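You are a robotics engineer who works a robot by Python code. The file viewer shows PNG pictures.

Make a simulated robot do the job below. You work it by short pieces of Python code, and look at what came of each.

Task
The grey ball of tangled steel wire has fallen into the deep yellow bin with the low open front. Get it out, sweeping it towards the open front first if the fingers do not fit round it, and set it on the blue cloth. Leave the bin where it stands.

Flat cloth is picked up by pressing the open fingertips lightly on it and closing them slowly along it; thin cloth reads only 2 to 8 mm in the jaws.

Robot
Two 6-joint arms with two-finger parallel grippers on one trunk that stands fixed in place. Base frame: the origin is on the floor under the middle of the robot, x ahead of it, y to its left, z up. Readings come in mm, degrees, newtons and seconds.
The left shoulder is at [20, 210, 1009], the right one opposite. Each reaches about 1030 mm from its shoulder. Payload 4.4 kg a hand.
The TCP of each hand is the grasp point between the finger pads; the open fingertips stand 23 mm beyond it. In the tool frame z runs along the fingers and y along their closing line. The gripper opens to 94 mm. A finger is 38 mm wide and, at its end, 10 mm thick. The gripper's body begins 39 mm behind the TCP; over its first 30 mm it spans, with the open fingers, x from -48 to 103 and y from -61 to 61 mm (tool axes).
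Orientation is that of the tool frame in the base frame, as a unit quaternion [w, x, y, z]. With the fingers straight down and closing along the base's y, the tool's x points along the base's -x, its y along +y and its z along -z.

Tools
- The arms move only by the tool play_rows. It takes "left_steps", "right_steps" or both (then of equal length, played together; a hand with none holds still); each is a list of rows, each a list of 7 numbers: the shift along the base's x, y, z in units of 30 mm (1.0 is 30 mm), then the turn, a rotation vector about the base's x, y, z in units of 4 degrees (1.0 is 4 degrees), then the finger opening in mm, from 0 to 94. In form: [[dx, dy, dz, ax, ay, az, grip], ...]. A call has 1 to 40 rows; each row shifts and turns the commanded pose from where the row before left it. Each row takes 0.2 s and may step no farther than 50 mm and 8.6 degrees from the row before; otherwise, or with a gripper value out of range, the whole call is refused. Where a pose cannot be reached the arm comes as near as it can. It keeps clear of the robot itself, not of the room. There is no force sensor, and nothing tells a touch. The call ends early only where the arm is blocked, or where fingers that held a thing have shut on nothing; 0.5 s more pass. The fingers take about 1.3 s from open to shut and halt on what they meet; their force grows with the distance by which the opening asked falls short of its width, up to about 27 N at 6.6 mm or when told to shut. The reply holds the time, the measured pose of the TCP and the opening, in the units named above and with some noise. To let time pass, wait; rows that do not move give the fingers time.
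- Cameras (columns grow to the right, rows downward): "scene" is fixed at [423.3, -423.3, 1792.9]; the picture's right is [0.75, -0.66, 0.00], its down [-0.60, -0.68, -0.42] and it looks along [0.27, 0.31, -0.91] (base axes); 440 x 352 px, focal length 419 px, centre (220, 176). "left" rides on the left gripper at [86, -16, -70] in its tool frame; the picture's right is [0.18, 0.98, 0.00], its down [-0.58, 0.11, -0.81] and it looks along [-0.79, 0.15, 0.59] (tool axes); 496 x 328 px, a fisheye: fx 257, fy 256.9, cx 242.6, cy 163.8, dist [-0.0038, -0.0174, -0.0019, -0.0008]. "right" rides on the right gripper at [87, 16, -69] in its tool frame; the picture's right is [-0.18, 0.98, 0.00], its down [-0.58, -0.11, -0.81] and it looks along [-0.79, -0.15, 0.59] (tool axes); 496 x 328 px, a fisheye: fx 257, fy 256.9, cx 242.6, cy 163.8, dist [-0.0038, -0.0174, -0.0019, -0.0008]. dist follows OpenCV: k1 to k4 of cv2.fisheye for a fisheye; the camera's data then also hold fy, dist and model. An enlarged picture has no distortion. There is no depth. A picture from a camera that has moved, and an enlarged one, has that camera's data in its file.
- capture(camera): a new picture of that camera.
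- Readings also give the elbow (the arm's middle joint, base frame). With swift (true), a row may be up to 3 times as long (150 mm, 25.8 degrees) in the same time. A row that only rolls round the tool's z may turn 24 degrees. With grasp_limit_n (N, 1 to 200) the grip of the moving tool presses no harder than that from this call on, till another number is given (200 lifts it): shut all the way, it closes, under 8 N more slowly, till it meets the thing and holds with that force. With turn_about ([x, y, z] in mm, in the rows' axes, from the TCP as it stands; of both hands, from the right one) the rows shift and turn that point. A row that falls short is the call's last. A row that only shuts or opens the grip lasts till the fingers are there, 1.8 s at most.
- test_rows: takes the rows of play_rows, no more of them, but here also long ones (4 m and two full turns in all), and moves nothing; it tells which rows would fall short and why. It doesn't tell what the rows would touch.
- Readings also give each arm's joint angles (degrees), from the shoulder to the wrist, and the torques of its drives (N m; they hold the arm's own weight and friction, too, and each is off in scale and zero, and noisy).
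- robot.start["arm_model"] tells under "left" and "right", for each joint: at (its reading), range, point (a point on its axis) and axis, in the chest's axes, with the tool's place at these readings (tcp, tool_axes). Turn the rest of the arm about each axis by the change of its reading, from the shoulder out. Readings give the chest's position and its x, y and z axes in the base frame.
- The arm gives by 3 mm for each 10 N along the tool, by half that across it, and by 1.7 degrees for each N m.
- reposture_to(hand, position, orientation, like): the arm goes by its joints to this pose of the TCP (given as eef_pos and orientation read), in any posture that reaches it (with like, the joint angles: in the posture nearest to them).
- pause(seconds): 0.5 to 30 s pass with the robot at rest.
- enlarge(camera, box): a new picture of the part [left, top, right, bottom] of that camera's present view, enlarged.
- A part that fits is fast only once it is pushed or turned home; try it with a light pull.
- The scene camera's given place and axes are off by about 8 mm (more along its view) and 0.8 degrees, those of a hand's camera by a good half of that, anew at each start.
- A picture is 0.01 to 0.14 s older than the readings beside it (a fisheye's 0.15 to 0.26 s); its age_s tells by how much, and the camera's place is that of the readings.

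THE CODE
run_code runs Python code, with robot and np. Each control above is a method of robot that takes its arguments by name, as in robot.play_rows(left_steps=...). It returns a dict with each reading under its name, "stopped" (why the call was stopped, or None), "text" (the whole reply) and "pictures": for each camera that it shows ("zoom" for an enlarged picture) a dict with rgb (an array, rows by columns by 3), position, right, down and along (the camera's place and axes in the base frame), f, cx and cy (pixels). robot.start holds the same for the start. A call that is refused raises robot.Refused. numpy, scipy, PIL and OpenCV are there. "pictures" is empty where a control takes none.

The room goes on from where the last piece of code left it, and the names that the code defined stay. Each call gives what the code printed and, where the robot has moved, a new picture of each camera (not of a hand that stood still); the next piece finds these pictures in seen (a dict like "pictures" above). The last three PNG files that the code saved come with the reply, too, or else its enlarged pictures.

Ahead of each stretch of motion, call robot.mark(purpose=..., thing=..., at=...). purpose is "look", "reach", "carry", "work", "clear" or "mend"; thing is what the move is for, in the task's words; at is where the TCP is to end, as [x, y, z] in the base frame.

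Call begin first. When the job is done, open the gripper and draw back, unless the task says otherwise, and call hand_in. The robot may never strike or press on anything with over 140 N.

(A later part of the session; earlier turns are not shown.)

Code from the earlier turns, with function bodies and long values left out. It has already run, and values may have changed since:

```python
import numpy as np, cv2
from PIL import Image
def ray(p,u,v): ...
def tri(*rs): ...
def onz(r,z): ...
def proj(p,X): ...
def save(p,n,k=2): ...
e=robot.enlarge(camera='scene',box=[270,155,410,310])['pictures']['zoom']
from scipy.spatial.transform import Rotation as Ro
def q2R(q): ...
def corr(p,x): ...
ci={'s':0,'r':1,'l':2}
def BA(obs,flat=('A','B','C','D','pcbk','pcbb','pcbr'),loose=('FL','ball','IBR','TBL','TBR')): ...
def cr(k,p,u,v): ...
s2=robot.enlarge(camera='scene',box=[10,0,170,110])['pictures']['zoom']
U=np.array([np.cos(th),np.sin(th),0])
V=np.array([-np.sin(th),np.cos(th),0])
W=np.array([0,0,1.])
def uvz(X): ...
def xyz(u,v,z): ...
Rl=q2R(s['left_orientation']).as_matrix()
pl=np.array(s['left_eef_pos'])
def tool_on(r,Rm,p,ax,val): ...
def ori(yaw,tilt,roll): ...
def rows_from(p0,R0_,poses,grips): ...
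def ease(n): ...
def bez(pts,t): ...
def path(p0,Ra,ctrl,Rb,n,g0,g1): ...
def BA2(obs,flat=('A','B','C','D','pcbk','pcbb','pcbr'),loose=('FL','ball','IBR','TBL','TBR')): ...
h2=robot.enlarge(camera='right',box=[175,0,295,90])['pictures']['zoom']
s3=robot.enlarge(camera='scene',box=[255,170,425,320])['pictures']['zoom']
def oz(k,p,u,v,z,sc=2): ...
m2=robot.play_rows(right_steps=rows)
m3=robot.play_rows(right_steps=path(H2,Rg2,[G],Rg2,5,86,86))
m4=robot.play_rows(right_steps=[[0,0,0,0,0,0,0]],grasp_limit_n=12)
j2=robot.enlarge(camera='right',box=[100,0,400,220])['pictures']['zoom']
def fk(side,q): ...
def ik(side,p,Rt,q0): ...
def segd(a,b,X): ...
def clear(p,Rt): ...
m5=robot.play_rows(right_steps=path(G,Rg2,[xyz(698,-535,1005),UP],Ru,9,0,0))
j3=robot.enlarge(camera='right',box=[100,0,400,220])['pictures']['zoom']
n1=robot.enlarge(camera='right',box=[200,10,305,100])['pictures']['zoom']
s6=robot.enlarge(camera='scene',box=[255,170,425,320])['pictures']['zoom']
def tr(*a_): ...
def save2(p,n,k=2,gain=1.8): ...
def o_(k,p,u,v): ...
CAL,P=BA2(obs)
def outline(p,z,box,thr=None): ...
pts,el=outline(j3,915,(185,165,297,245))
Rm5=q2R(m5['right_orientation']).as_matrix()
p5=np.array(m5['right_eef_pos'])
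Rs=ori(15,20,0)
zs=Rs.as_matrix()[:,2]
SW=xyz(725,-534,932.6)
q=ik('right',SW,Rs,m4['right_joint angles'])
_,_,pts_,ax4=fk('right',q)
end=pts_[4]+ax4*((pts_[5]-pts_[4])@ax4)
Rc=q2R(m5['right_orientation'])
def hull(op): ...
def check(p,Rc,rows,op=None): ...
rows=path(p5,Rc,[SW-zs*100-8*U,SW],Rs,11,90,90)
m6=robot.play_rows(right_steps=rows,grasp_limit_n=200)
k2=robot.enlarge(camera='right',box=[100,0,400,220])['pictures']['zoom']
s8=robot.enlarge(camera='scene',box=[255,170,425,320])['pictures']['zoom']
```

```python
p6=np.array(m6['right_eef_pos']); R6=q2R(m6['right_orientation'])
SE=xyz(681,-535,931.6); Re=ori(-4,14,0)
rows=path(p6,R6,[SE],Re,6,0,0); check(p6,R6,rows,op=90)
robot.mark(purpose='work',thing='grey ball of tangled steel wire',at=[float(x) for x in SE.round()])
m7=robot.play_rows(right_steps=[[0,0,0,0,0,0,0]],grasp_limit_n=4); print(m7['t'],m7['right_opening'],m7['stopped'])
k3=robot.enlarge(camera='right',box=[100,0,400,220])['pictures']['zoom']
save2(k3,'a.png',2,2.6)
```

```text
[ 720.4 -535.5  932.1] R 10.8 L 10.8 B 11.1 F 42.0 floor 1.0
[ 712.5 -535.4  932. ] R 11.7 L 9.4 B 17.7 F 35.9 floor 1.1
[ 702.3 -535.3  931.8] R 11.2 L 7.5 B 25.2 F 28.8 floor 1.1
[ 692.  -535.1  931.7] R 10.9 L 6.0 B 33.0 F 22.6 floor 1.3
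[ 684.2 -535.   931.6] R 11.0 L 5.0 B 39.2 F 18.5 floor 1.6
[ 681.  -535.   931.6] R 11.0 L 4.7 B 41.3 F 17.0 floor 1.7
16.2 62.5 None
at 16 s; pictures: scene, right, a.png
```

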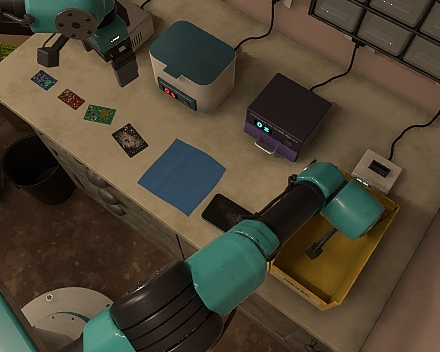

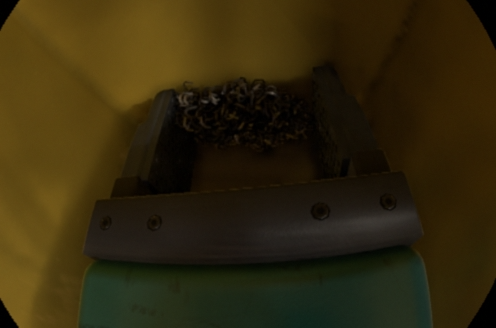

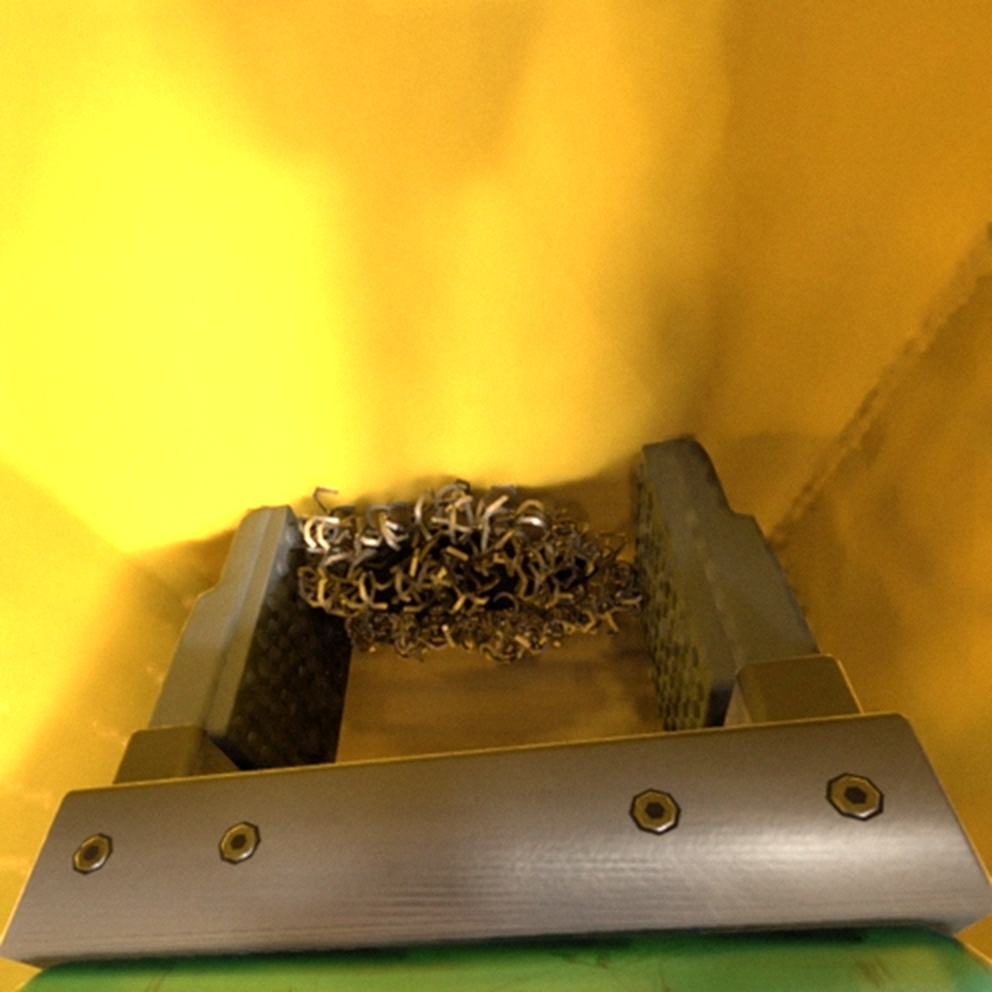

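```python
SE=xyz(679,-535.5,931.2)
rows=path(p6,R6,[SE],Re,6,0,0)
m8=robot.play_rows(right_steps=rows); print(m8['text']); print(uvz(m8['right_eef_pos']))
k4=robot.enlarge(camera='right',box=[100,0,400,220])['pictures']['zoom']
s9=robot.enlarge(camera='scene',box=[255,170,425,320])['pictures']['zoom']
save2(k4,'a.png',2,2.6);save2(s9,'c.png',2.5,1.5)
```

```text
t: 17.6
left_eef_pos: [604.2, 80.5, 1216.2]
left_orientation: [0.0, 0.001, 1.0, 0.0]
left_opening: 94.1
left_joint angles: [-29.5, 29.2, 0.0, 81.2, -17.6, 80.2, 34.2]
left_joint torques: [-9.79, -24.44, -0.45, -10.59, -1.04, -0.02, 0.01]
left_elbow: [252.2, 219.0, 1417.5]
right_eef_pos: [787.8, -378.7, 932.1]
right_orientation: [0.136, -0.01, 0.991, 0.003]
right_opening: 47.5
right_joint angles: [5.1, 48.2, 0.0, 73.6, -25.5, 42.9, 7.3]
right_joint torques: [-14.41, -52.08, -0.29, -6.83, -1.29, -0.37, -0.25]
right_elbow: [393.1, -337.3, 1262.8]
right joints allow a turn about the tool's z of: [160.0, -180.0]
chest position: [0.7, -0.4, 1008.0]
chest axes: [[1.0, -0.0001, 0.0], [0.0001, 1.0, 0.0], [0.0, 0.0, 1.0]]
stopped in row 5 (right hand): the held thing left the tool; the commanded pose is now the measured one
[ 691.8 -534.2  932.1]
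at 18 s; pictures: scene, right, a.png, c.png
```

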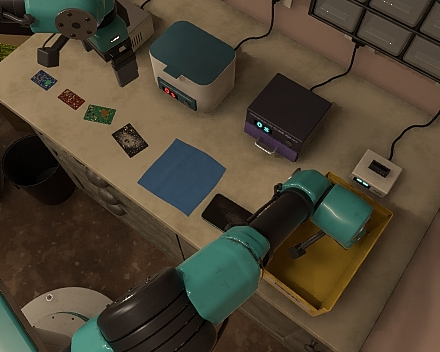

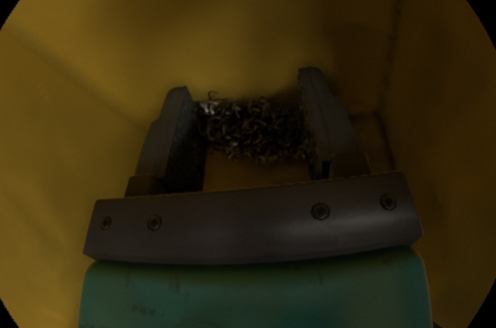

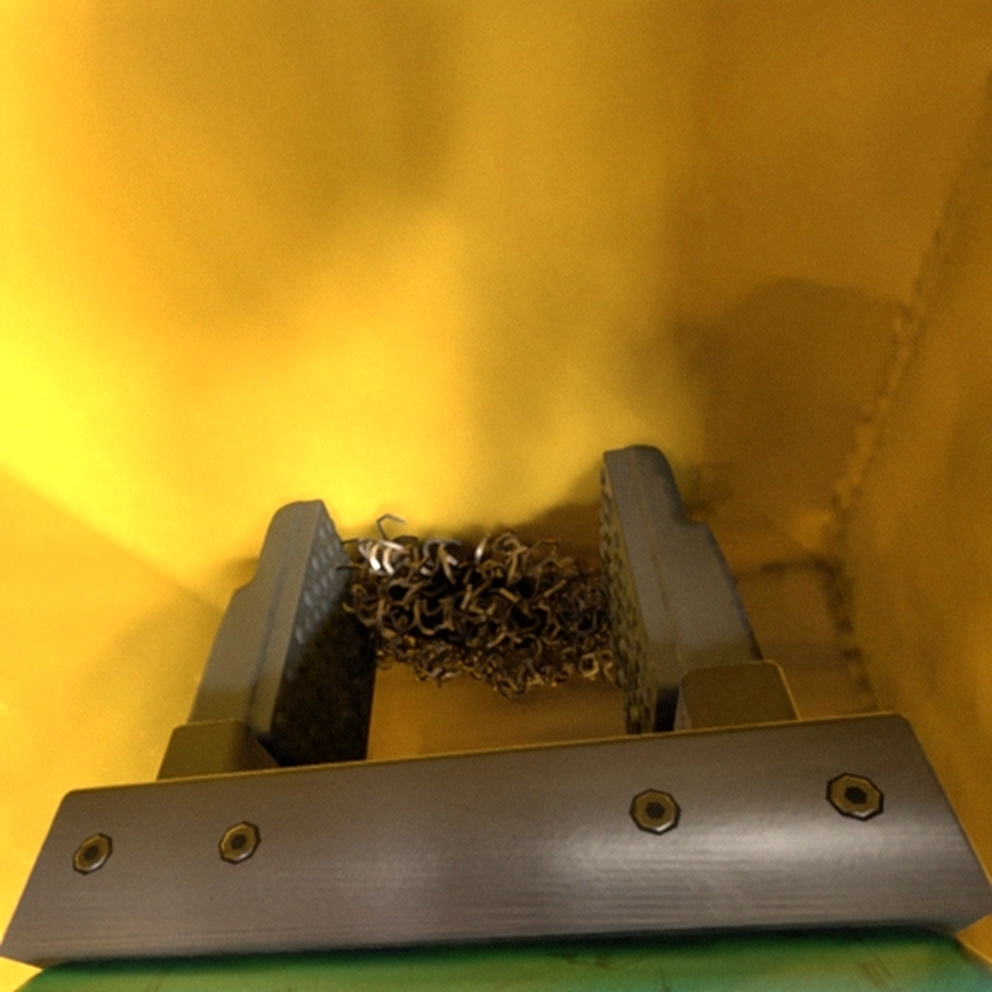

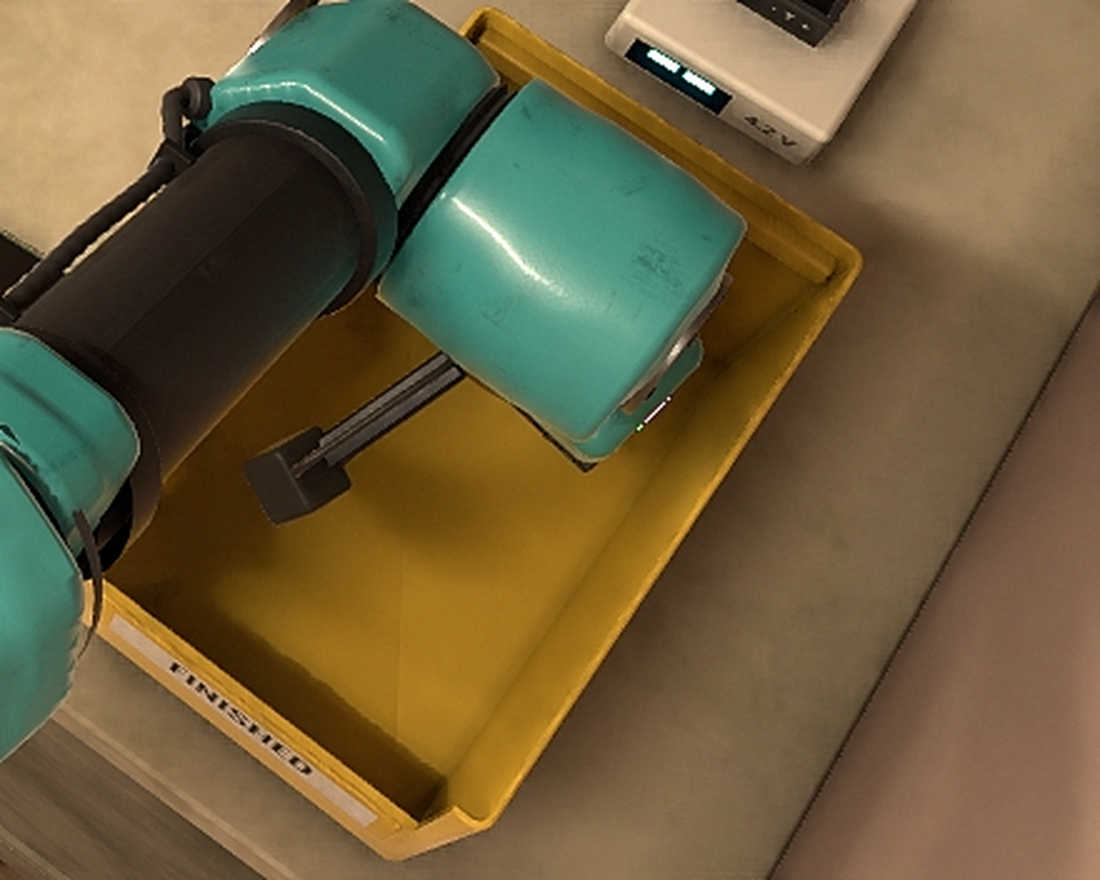

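```python
k5=robot.enlarge(camera='right',box=[170,50,400,200]); print(k5['text']); k5=k5['pictures']['zoom']
def saveg(p,n,k=2,g=0.55,gain=1.5):
    im=Image.fromarray(np.clip(255*(np.array(p['rgb']).astype(float)/255*gain)**g,0,255).astype(np.uint8)); im.resize((int(im.width*k),int(im.height*k)),Image.LANCZOS).save(n)
k6=robot.enlarge(camera='right',box=[190,70,320,180])['pictures']['zoom']
saveg(k5,'a.png');saveg(k6,'b.png',gain=2)
print('orig TBR,TFR,TFRin,lab',oz('s',s3,893,212,1023,2.5),oz('s',s3,548,785,1023,2.5),oz('s',s3,516,769,1023,2.5),oz('s',s3,167,589,961,2.5),oz('s',s3,434,777,961,2.5),'TBL',oz('s',e,511,60,1023,2.5))
print('now ',oz('s',s9,861,258,1023,2.5),oz('s',s9,489,827,1023,2.5),oz('s',s9,457,808,1023,2.5),oz('s',s9,119,614,961,2.5),oz('s',s9,378,814,961,2.5),oz('s',s9,483,7,1023,2.5))
print('hook',tr((n1,232,343),(k2,335,481)),'white',tr((n1,235,400),(k2,335,522)))
for z in (908,914,920):
    print(z,'hook',oz('r',k2,335,481,z),oz('r',k3,320,488,z),oz('r',k4,387,517,z),'white',oz('r',k2,335,522,z),oz('r',k3,320,533,z),oz('r',k4,380,555,z))
print('corner',oz('r',k4,835,565,903))
for m in (m2,m3,m4,m6,m7,m8): print(m['right_joint torques'],m['right_eef_pos'],m['right_opening'],m['right_orientation'])
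```

```text
1.78 times; it has an f, cx and cy of its own
orig TBR,TFR,TFRin,lab [ 762.6 -608.8 1023. ] [ 532.5 -607.8 1023. ] [ 530.8 -597.6 1023. ] [ 529.  -481.3  961. ] [ 529.5 -585.4  961. ] TBL [ 763.7 -461.3 1023. ]
now  [ 741.6 -607.5 1023. ] [ 511.3 -599.5 1023. ] [ 510.4 -589.  1023. ] [ 512.4 -473.   961. ] [ 508.6 -576.6  961. ] [ 747.1 -460.2 1023. ]
hook (array([ 709. , -557.6,  907.6]), [0.5, 0.5]) white (array([ 711.1, -557.9,  914.4]), [0.0, 0.0])
908 hook [ 708.6 -557.   908. ] [ 709.9 -560.1  908. ] [ 681.5 -548.9  908. ] white [ 720.7 -561.2  908. ] [ 723.7 -565.3  908. ] [ 692.1 -556.1  908. ]
914 hook [ 700.7 -554.3  914. ] [ 701.9 -557.2  914. ] [ 674.5 -545.2  914. ] white [ 711.7 -558.1  914. ] [ 714.5 -561.8  914. ] [ 684.3 -551.9  914. ]
920 hook [ 692.9 -551.6  920. ] [ 693.8 -554.2  920. ] [ 667.5 -541.5  920. ] white [ 702.8 -555.   920. ] [ 705.3 -558.4  920. ] [ 676.4 -547.7  920. ]
corner [ 751.5 -460.8  903. ]
[-15.46, -55.05, -0.24, -7.17, -1.6, -0.12, -0.29] [801.3, -387.0, 963.3] 86.0 [0.048, -0.107, 0.993, -0.01]
[-14.81, -56.48, -0.27, -7.35, -1.44, -0.1, -0.38] [804.6, -388.5, 930.8] 85.9 [0.048, -0.107, 0.993, -0.01]
[-15.25, -55.23, -0.26, -7.38, -1.43, 0.02, -0.4] [804.5, -388.5, 930.8] 66.7 [0.045, -0.108, 0.993, -0.014]
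[-14.5, -53.02, -0.43, -6.92, -1.14, -0.3, -0.39] [819.1, -373.4, 932.1] 90.8 [0.173, -0.126, 0.977, 0.021]
[-14.9, -54.0, -0.34, -7.38, -1.32, -0.26, -0.37] [819.1, -373.4, 932.1] 62.5 [0.173, -0.126, 0.977, 0.021]
[-14.41, -52.08, -0.29, -6.83, -1.29, -0.37, -0.25] [787.8, -378.7, 932.1] 47.5 [0.136, -0.01, 0.991, 0.003]
at 18 s; pictures: a.png, b.png
```

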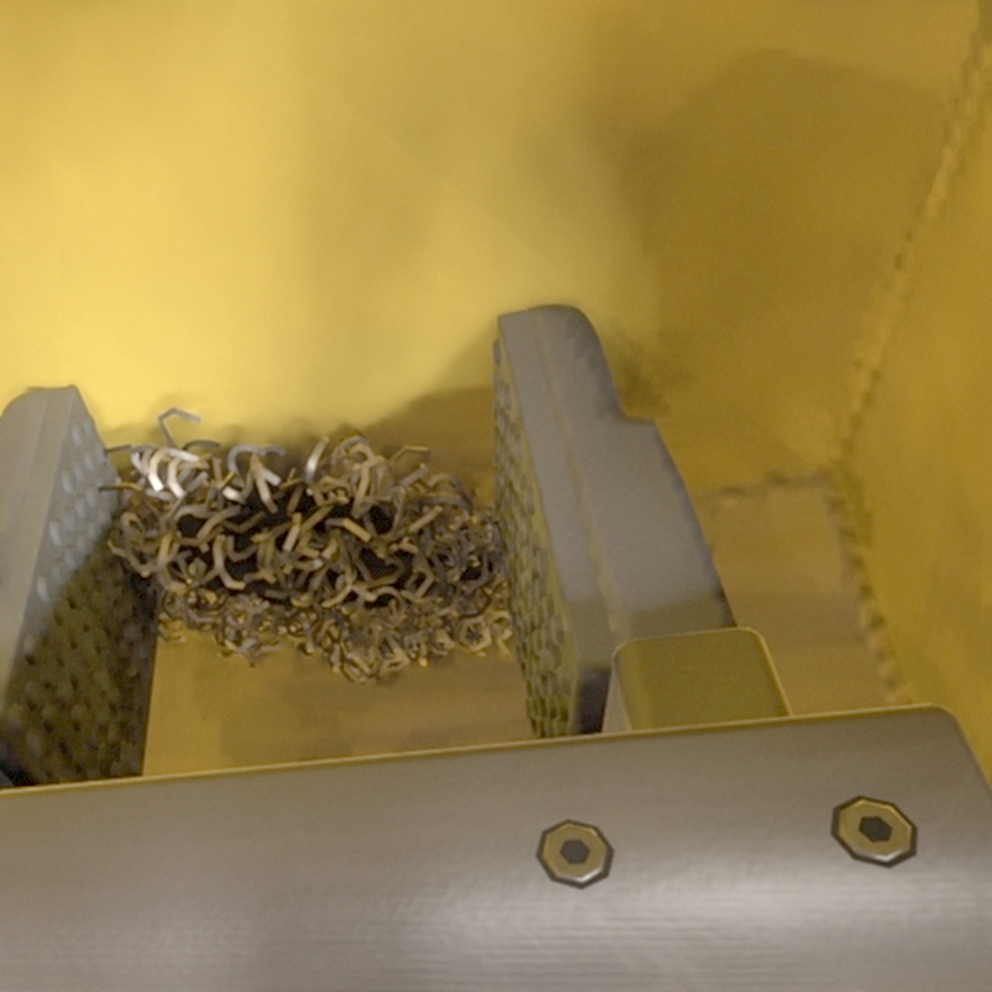

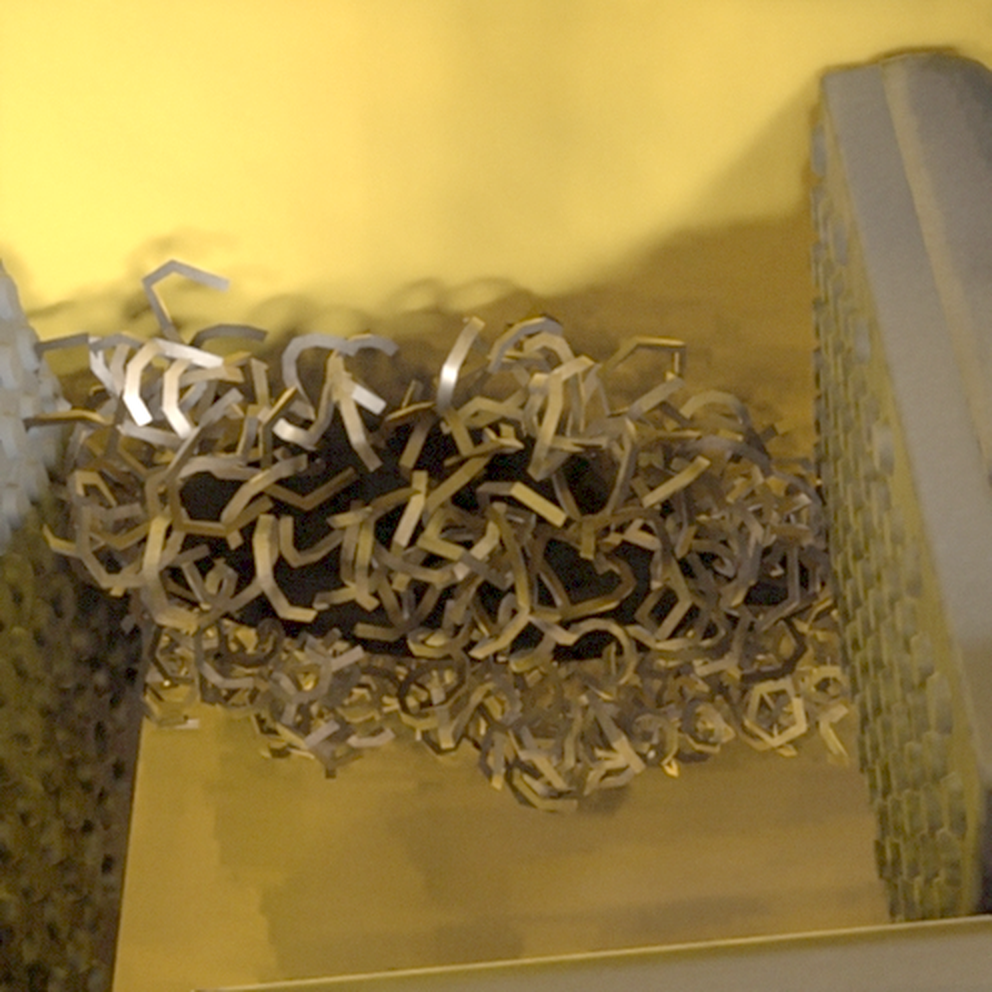

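```python
def top(p,z,u0=660,u1=780,v0=-600,v1=-470,k=4,m=None,gain=1.5,cam='r'):
    uu,vv=np.meshgrid(np.arange(u1,u0,-1/k),np.arange(v1,v0,-1/k),indexing='ij')
    X=uu[...,None]*U+vv[...,None]*V+z*W
    px=proj(corr(p,CAL[ci[cam]]),X.reshape(-1,3)).reshape(*uu.shape,2).astype(np.float32)-.5
    im=cv2.remap(np.array(p['rgb']).astype(np.uint8),px[...,0],px[...,1],cv2.INTER_CUBIC)
    im=np.ascontiguousarray(np.clip(255*(im/255*gain)**.6,0,255).astype(np.uint8))
    f=lambda u,v:(int((v1-v)*k),int((u1-u)*k))
    for u in range(u0,u1+1,20): cv2.line(im,f(u,v1),f(u,v1-4),(0,0,255),1); cv2.putText(im,str(u),f(u,v1-4),0,.4,(0,0,255))
    for v in range(v0,v1+1,20): cv2.line(im,f(u0,v),f(u0+4,v),(0,0,255),1); cv2.putText(im,str(v),f(u0+5,v),0,.4,(0,0,255))
    if m is not None:
        Rm=q2R(m['right_orientation']); pp=np.array(m['right_eef_pos']); o=m['right_opening']/2
        for sg in(-1,1):
            Q=pp+Rm.apply([(19,sg*o,23),(-19,sg*o,23),(-19,sg*(o+10),23),(19,sg*(o+10),23)])
            cv2.polylines(im,[np.array([f(x@U,x@V) for x in Q])],True,(255,0,0),1)
    return im
Image.fromarray(np.vstack([np.hstack([top(n1,913),top(k2,913,m=m6,gain=2)]),np.hstack([top(k3,913,m=m7,gain=2),top(k6,913,m=m8,gain=2)])])).save('a.png')
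Image.fromarray(np.hstack([top(h2,913),top(j2,913,m=m4,gain=2)])).save('b.png')
```

```text
at 18 s; pictures: a.png, b.png
```

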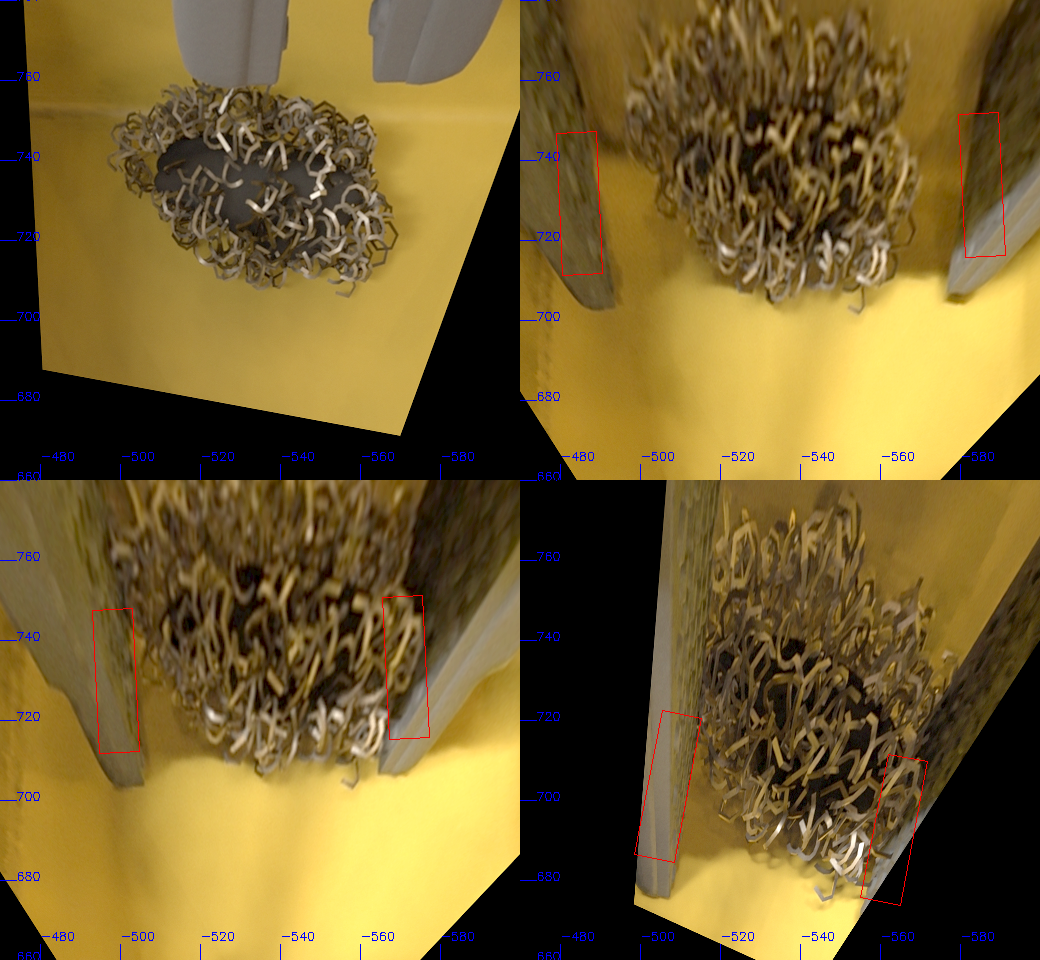

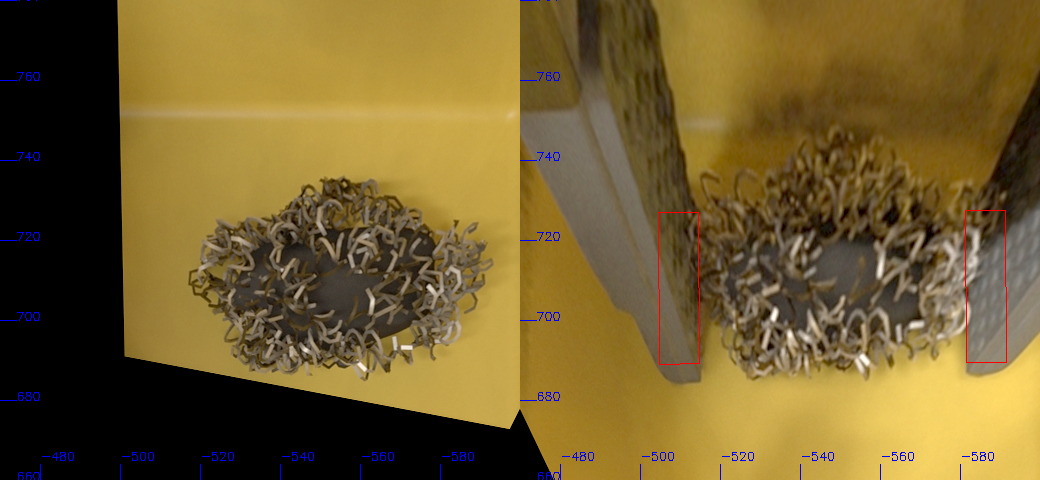

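```python
m9=robot.pause(seconds=1.0); print(m9['t'],m9['right_opening'],m9['right_eef_pos'],m9['right_orientation'],m9['right_joint torques'])
k7=robot.enlarge(camera='right',box=[190,70,320,180])['pictures']['zoom']
k8=robot.enlarge(camera='right',box=[100,0,400,220])['pictures']['zoom']
s10=robot.enlarge(camera='scene',box=[255,170,425,320])['pictures']['zoom']
saveg(k7,'a.png',gain=2);saveg(k8,'b.png',gain=1.3);save2(s10,'c.png',2.5,1.5)
print(uvz(m9['right_eef_pos']),k4['position'],k6['position'],k7['position'])
```

```text
18.6 46.7 [787.6, -378.7, 932.1] [0.136, -0.01, 0.991, 0.003] [-14.97, -52.22, -0.2, -7.41, -1.34, -0.36, -0.36]
[ 691.7 -534.2  932.1] [ 684.4 -364.9  974.6] [ 684.4 -364.9  974.6] [ 684.2 -364.8  974.7]
at 19 s; pictures: scene, a.png, b.png, c.png
```

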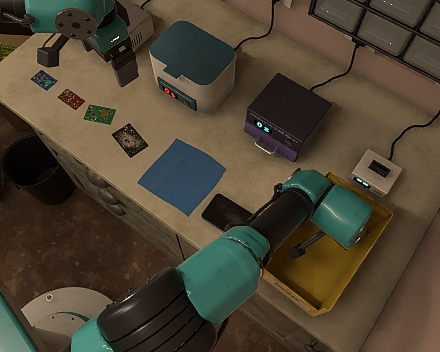

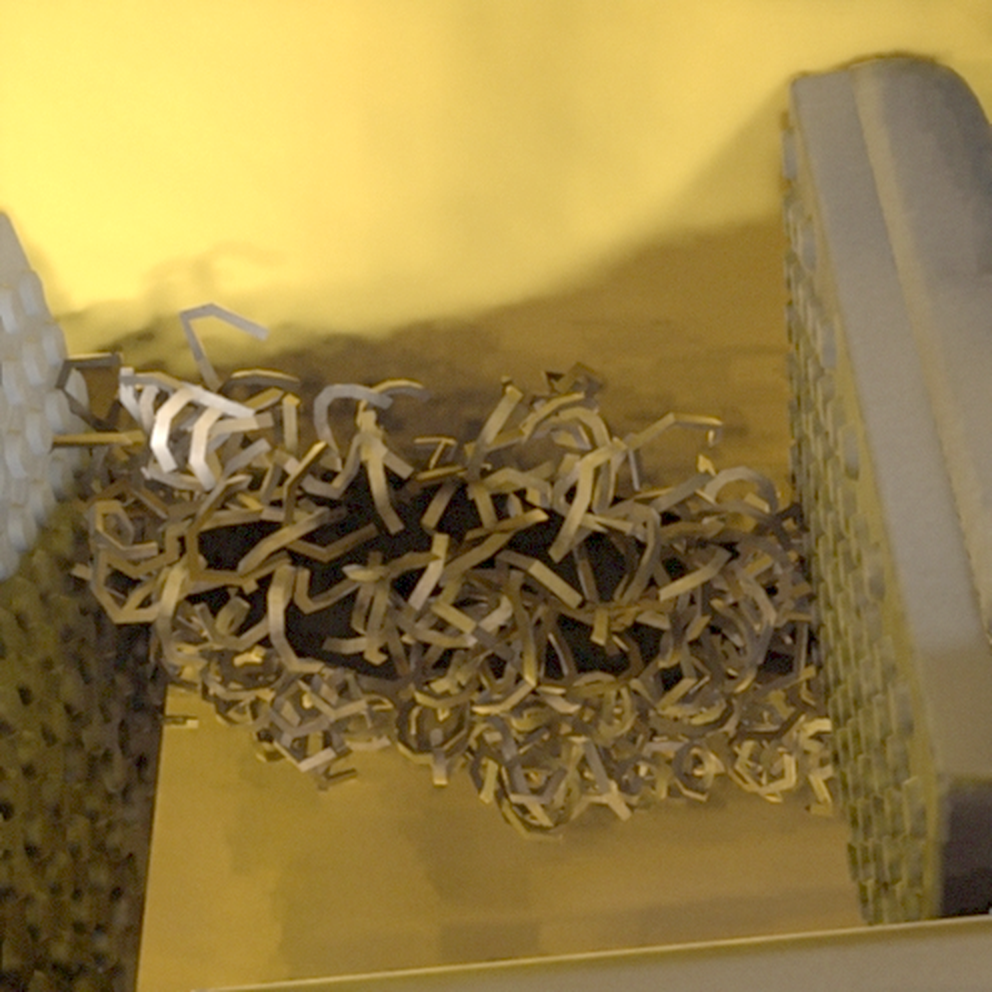

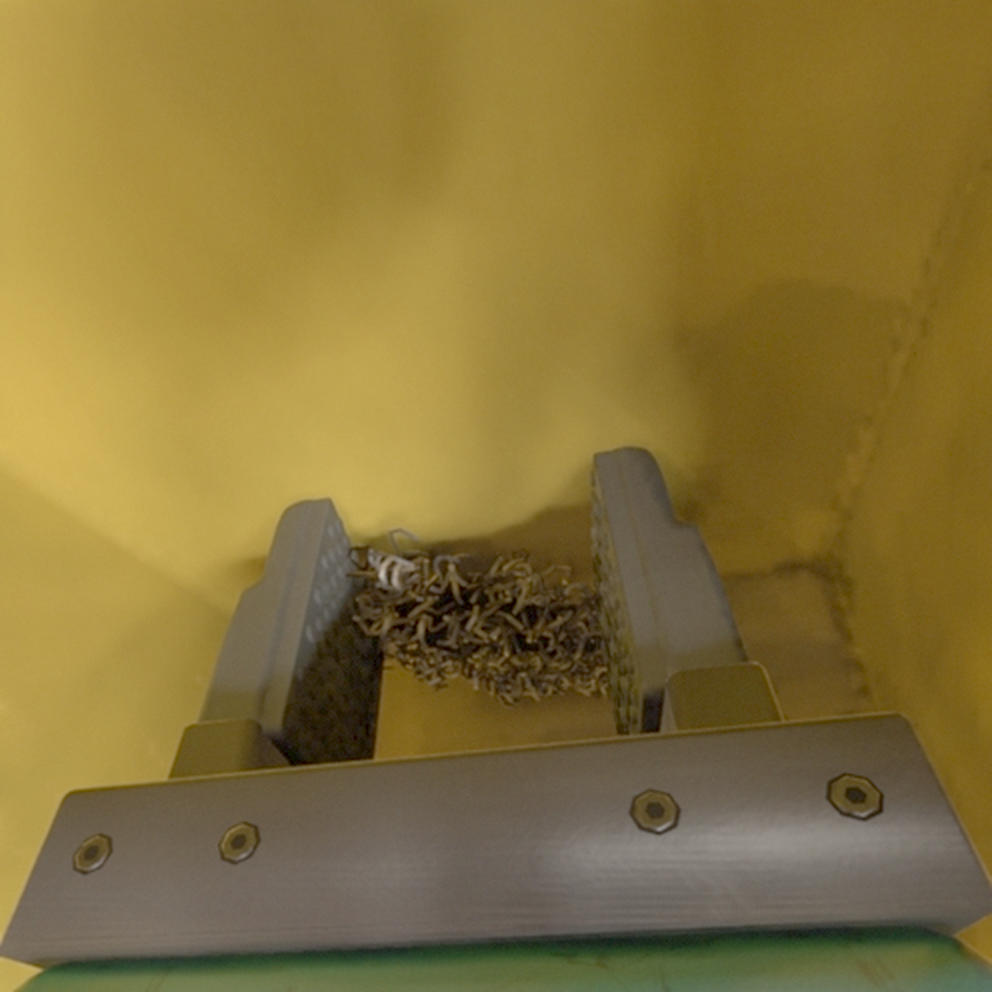

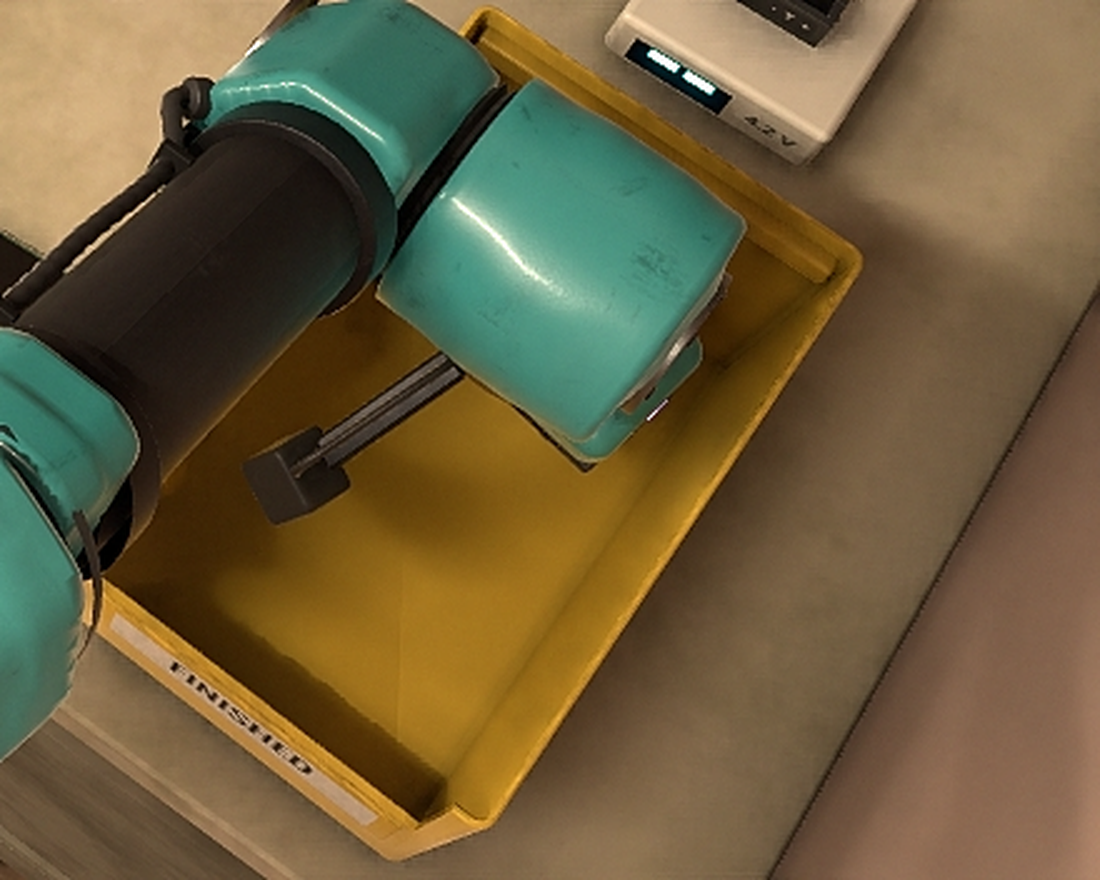

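```python
# bin pose: map from the bin's starting coordinates (u,v) to where it stands now
B0=np.array([oz('s',s3,893,212,1023,2.5),oz('s',s3,548,785,1023,2.5),oz('s',s3,516,769,1023,2.5),oz('s',s3,167,589,961,2.5),oz('s',s3,434,777,961,2.5),oz('s',e,511,60,1023,2.5)])[:,:2]
B1=np.array([oz('s',s9,861,258,1023,2.5),oz('s',s9,489,827,1023,2.5),oz('s',s9,457,808,1023,2.5),oz('s',s9,119,614,961,2.5),oz('s',s9,378,814,961,2.5),oz('s',s9,483,7,1023,2.5)])[:,:2]
def fit2(A,B):
    a_=A-A.mean(0);b_=B-B.mean(0); an=np.arctan2((a_[:,0]*b_[:,1]-a_[:,1]*b_[:,0]).sum(),(a_*b_).sum())
    M=np.array([[np.cos(an),-np.sin(an)],[np.sin(an),np.cos(an)]]); return M,B.mean(0)-M@A.mean(0),np.degrees(an)
BM,Bt,Ban=fit2(B0,B1); print(Ban,BM@[648,-534.5]+Bt-[648,-534.5])
def b2w(u,v,z): q=BM@[u,v]+Bt; return xyz(q[0],q[1],z)
def w2b(X):
    X=np.atleast_2d(X); q=(np.stack([X@U,X@V],1)-Bt)@BM; return np.c_[q,X[:,2]]
def check(p,Rc,rows,op=None):
    p=np.array(p,float)
    for r in rows:
        p=p+30*np.array(r[:3]); Rc=Ro.from_rotvec(np.radians(4*np.array(r[3:6])))*Rc
        u,v,z=w2b(p+Rc.apply(hull(op or r[6]))).T; m=z<1026
        if not m.any(): print('free'); continue
        h=(z[m]-903)/120
        back=np.where(z[m]>1000,756,760+6*h)
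        print(w2b(p)[0].round(1),'R %.1f L %.1f B %.1f F %.1f low %.1f'%((v[m]+603+5.5*h).min(),(-465+5*h-v[m]).min(),(back-u[m]).min(),(u[m]-538).min(),z.min()))
p9=np.array(m9['right_eef_pos']); R9=q2R(m9['right_orientation']); print(w2b(p9))
SE=b2w(675,-533,935.5); Re=Ro.from_euler('z',-4,degrees=True)*R9
rows=path(p9,R9,[p9+[0,0,5.5],SE],Re,6,0,0); check(p9,R9,rows,op=47)
robot.mark(purpose='work',thing='grey ball of tangled steel wire',at=[float(x) for x in SE.round()])
m10=robot.play_rows(right_steps=rows); print(m10['t'],m10['right_opening'],m10['stopped'],w2b(m10['right_eef_pos']),m10['right_orientation'])
k9=robot.enlarge(camera='right',box=[100,0,400,220])['pictures']['zoom']
k10=robot.enlarge(camera='right',box=[190,70,320,180])['pictures']['zoom']
s11=robot.enlarge(camera='scene',box=[255,170,425,320])['pictures']['zoom']
saveg(k10,'a.png',gain=2);saveg(k9,'b.png',gain=1.3);save2(s11,'c.png',2.5,1.5)
```

```text
-1.8150475997741324 [-18.75635649   4.78895871]
[[ 710.51934901 -536.98575845  932.1       ]]
[ 710.3 -537.   932.9] R 17.5 L 19.3 B 15.2 F 39.7 low 905.5
[ 708.1 -536.7  934.4] R 17.7 L 18.6 B 17.3 F 37.9 low 907.1
[ 701.6 -536.   935.7] R 18.4 L 17.2 B 23.7 F 32.1 low 908.3
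[ 691.  -534.8  936.1] R 19.5 L 14.8 B 34.1 F 22.1 low 908.7
[ 680.1 -533.6  935.8] R 20.7 L 12.0 B 44.9 F 11.7 low 908.4
[ 675.  -533.   935.5] R 21.2 L 10.8 B 49.9 F 6.8 low 908.1
20.0 45.7 None [[ 674.72297047 -532.07869378  934.        ]] [0.137, 0.024, 0.99, -0.001]
at 20 s; pictures: scene, right, a.png, b.png, c.png
```

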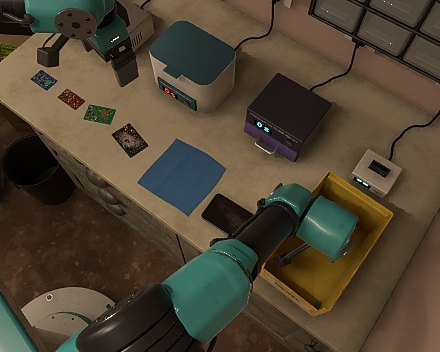

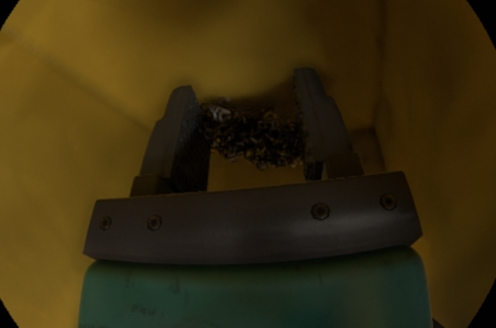

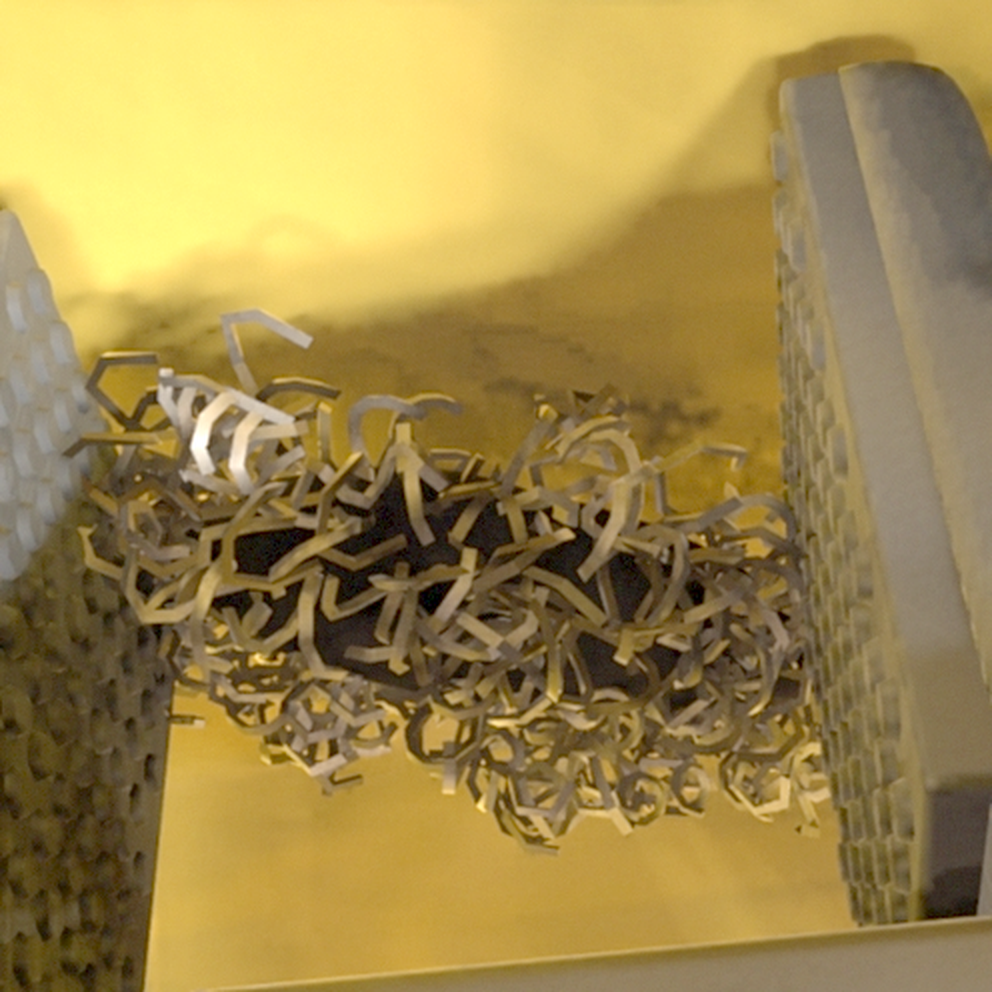

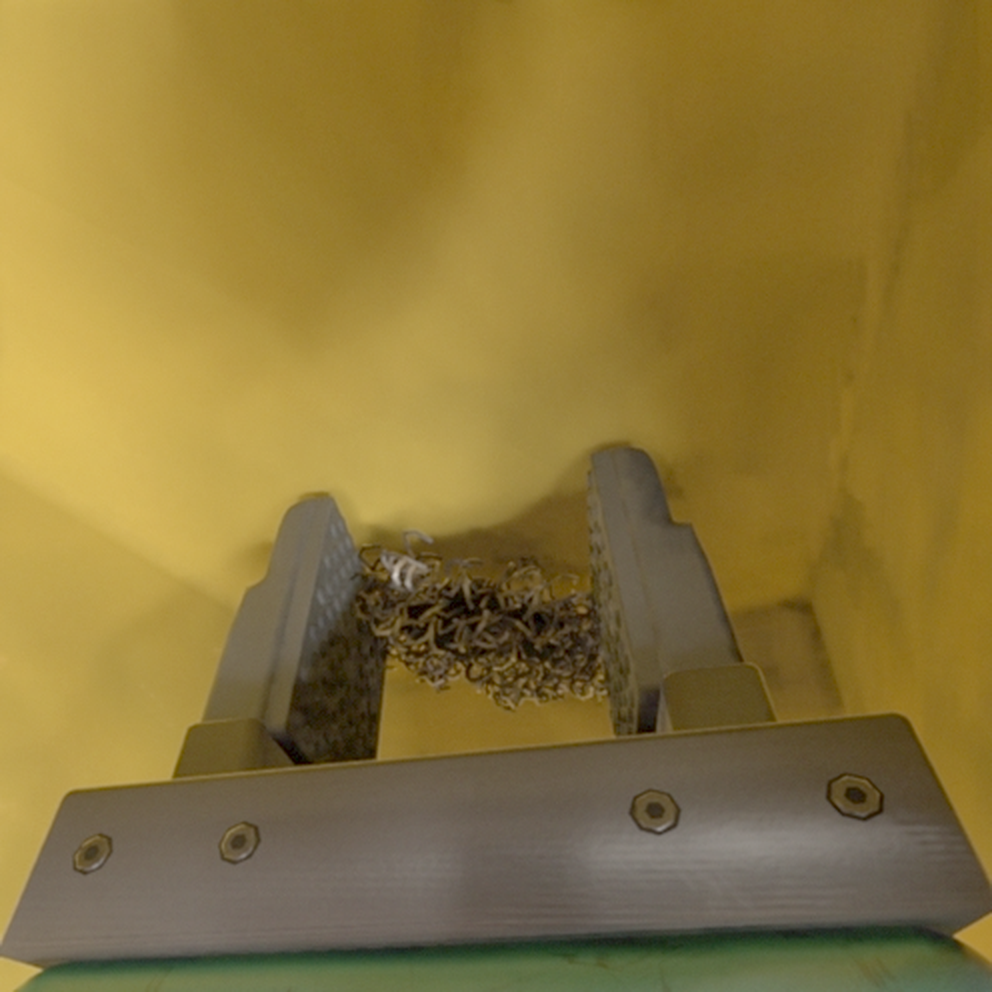

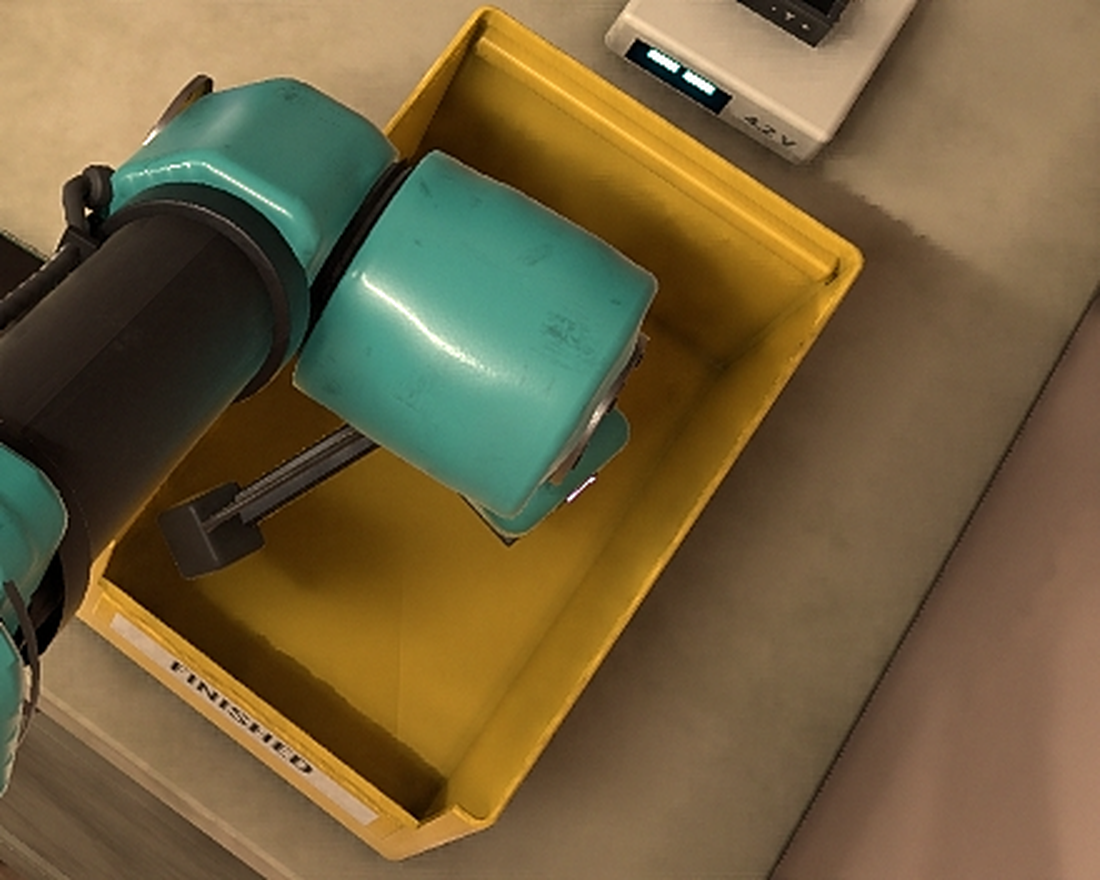

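```python
p10=np.array(m10['right_eef_pos']); R10=q2R(m10['right_orientation'])
G2=b2w(696,-536,933); R2=ori(12+Ban+28,1,0)
rows=[[0,0,0,0,0,0,76]]+path(p10,R10,[G2],R2,8,76,76); check(p10,R10,rows)
robot.mark(purpose='reach',thing='grey ball of tangled steel wire',at=[float(x) for x in (G2-[0,0,4]).round()])
m11=robot.play_rows(right_steps=rows); print(m11['t'],m11['right_opening'],m11['stopped'],w2b(m11['right_eef_pos']),m11['right_orientation'])
l1=robot.enlarge(camera='right',box=[100,0,400,220])['pictures']['zoom']
l2=robot.enlarge(camera='right',box=[170,40,330,190])['pictures']['zoom']
s12=robot.enlarge(camera='scene',box=[255,170,425,320])['pictures']['zoom']
saveg(l1,'a.png',gain=1.3);save2(s12,'c.png',2.5,1.5)
Image.fromarray(top(l2,915,620,740,-600,-470,6,m=m11,gain=2)).save('b.png')
```

```text
[ 674.7 -532.1  934. ] R 18.6 L 10.1 B 50.2 F 6.3 low 906.5
[ 675.6 -532.2  934. ] R 18.5 L 11.5 B 49.1 F 6.7 low 906.8
[ 678.  -532.7  933.8] R 18.7 L 13.5 B 46.3 F 8.3 low 906.6
[ 681.5 -533.3  933.7] R 19.0 L 16.6 B 42.9 F 12.2 low 906.6
[ 685.4 -534.   933.5] R 15.7 L 15.7 B 33.5 F 19.0 low 907.0
[ 689.3 -534.8  933.3] R 13.5 L 15.3 B 23.9 F 28.2 low 907.7
[ 692.7 -535.4  933.2] R 12.5 L 15.6 B 16.3 F 36.9 low 908.6
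[ 695.1 -535.8  933. ] R 12.2 L 16.2 B 11.3 F 43.1 low 909.3
[ 696. -536.  933.] R 12.3 L 16.5 B 9.5 F 46.3 low 909.7
22.7 75.9 None [[ 696.58315577 -536.5140403   934.        ]] [0.007, -0.327, 0.945, 0.0]
at 23 s; pictures: scene, right, a.png, c.png, b.png
```

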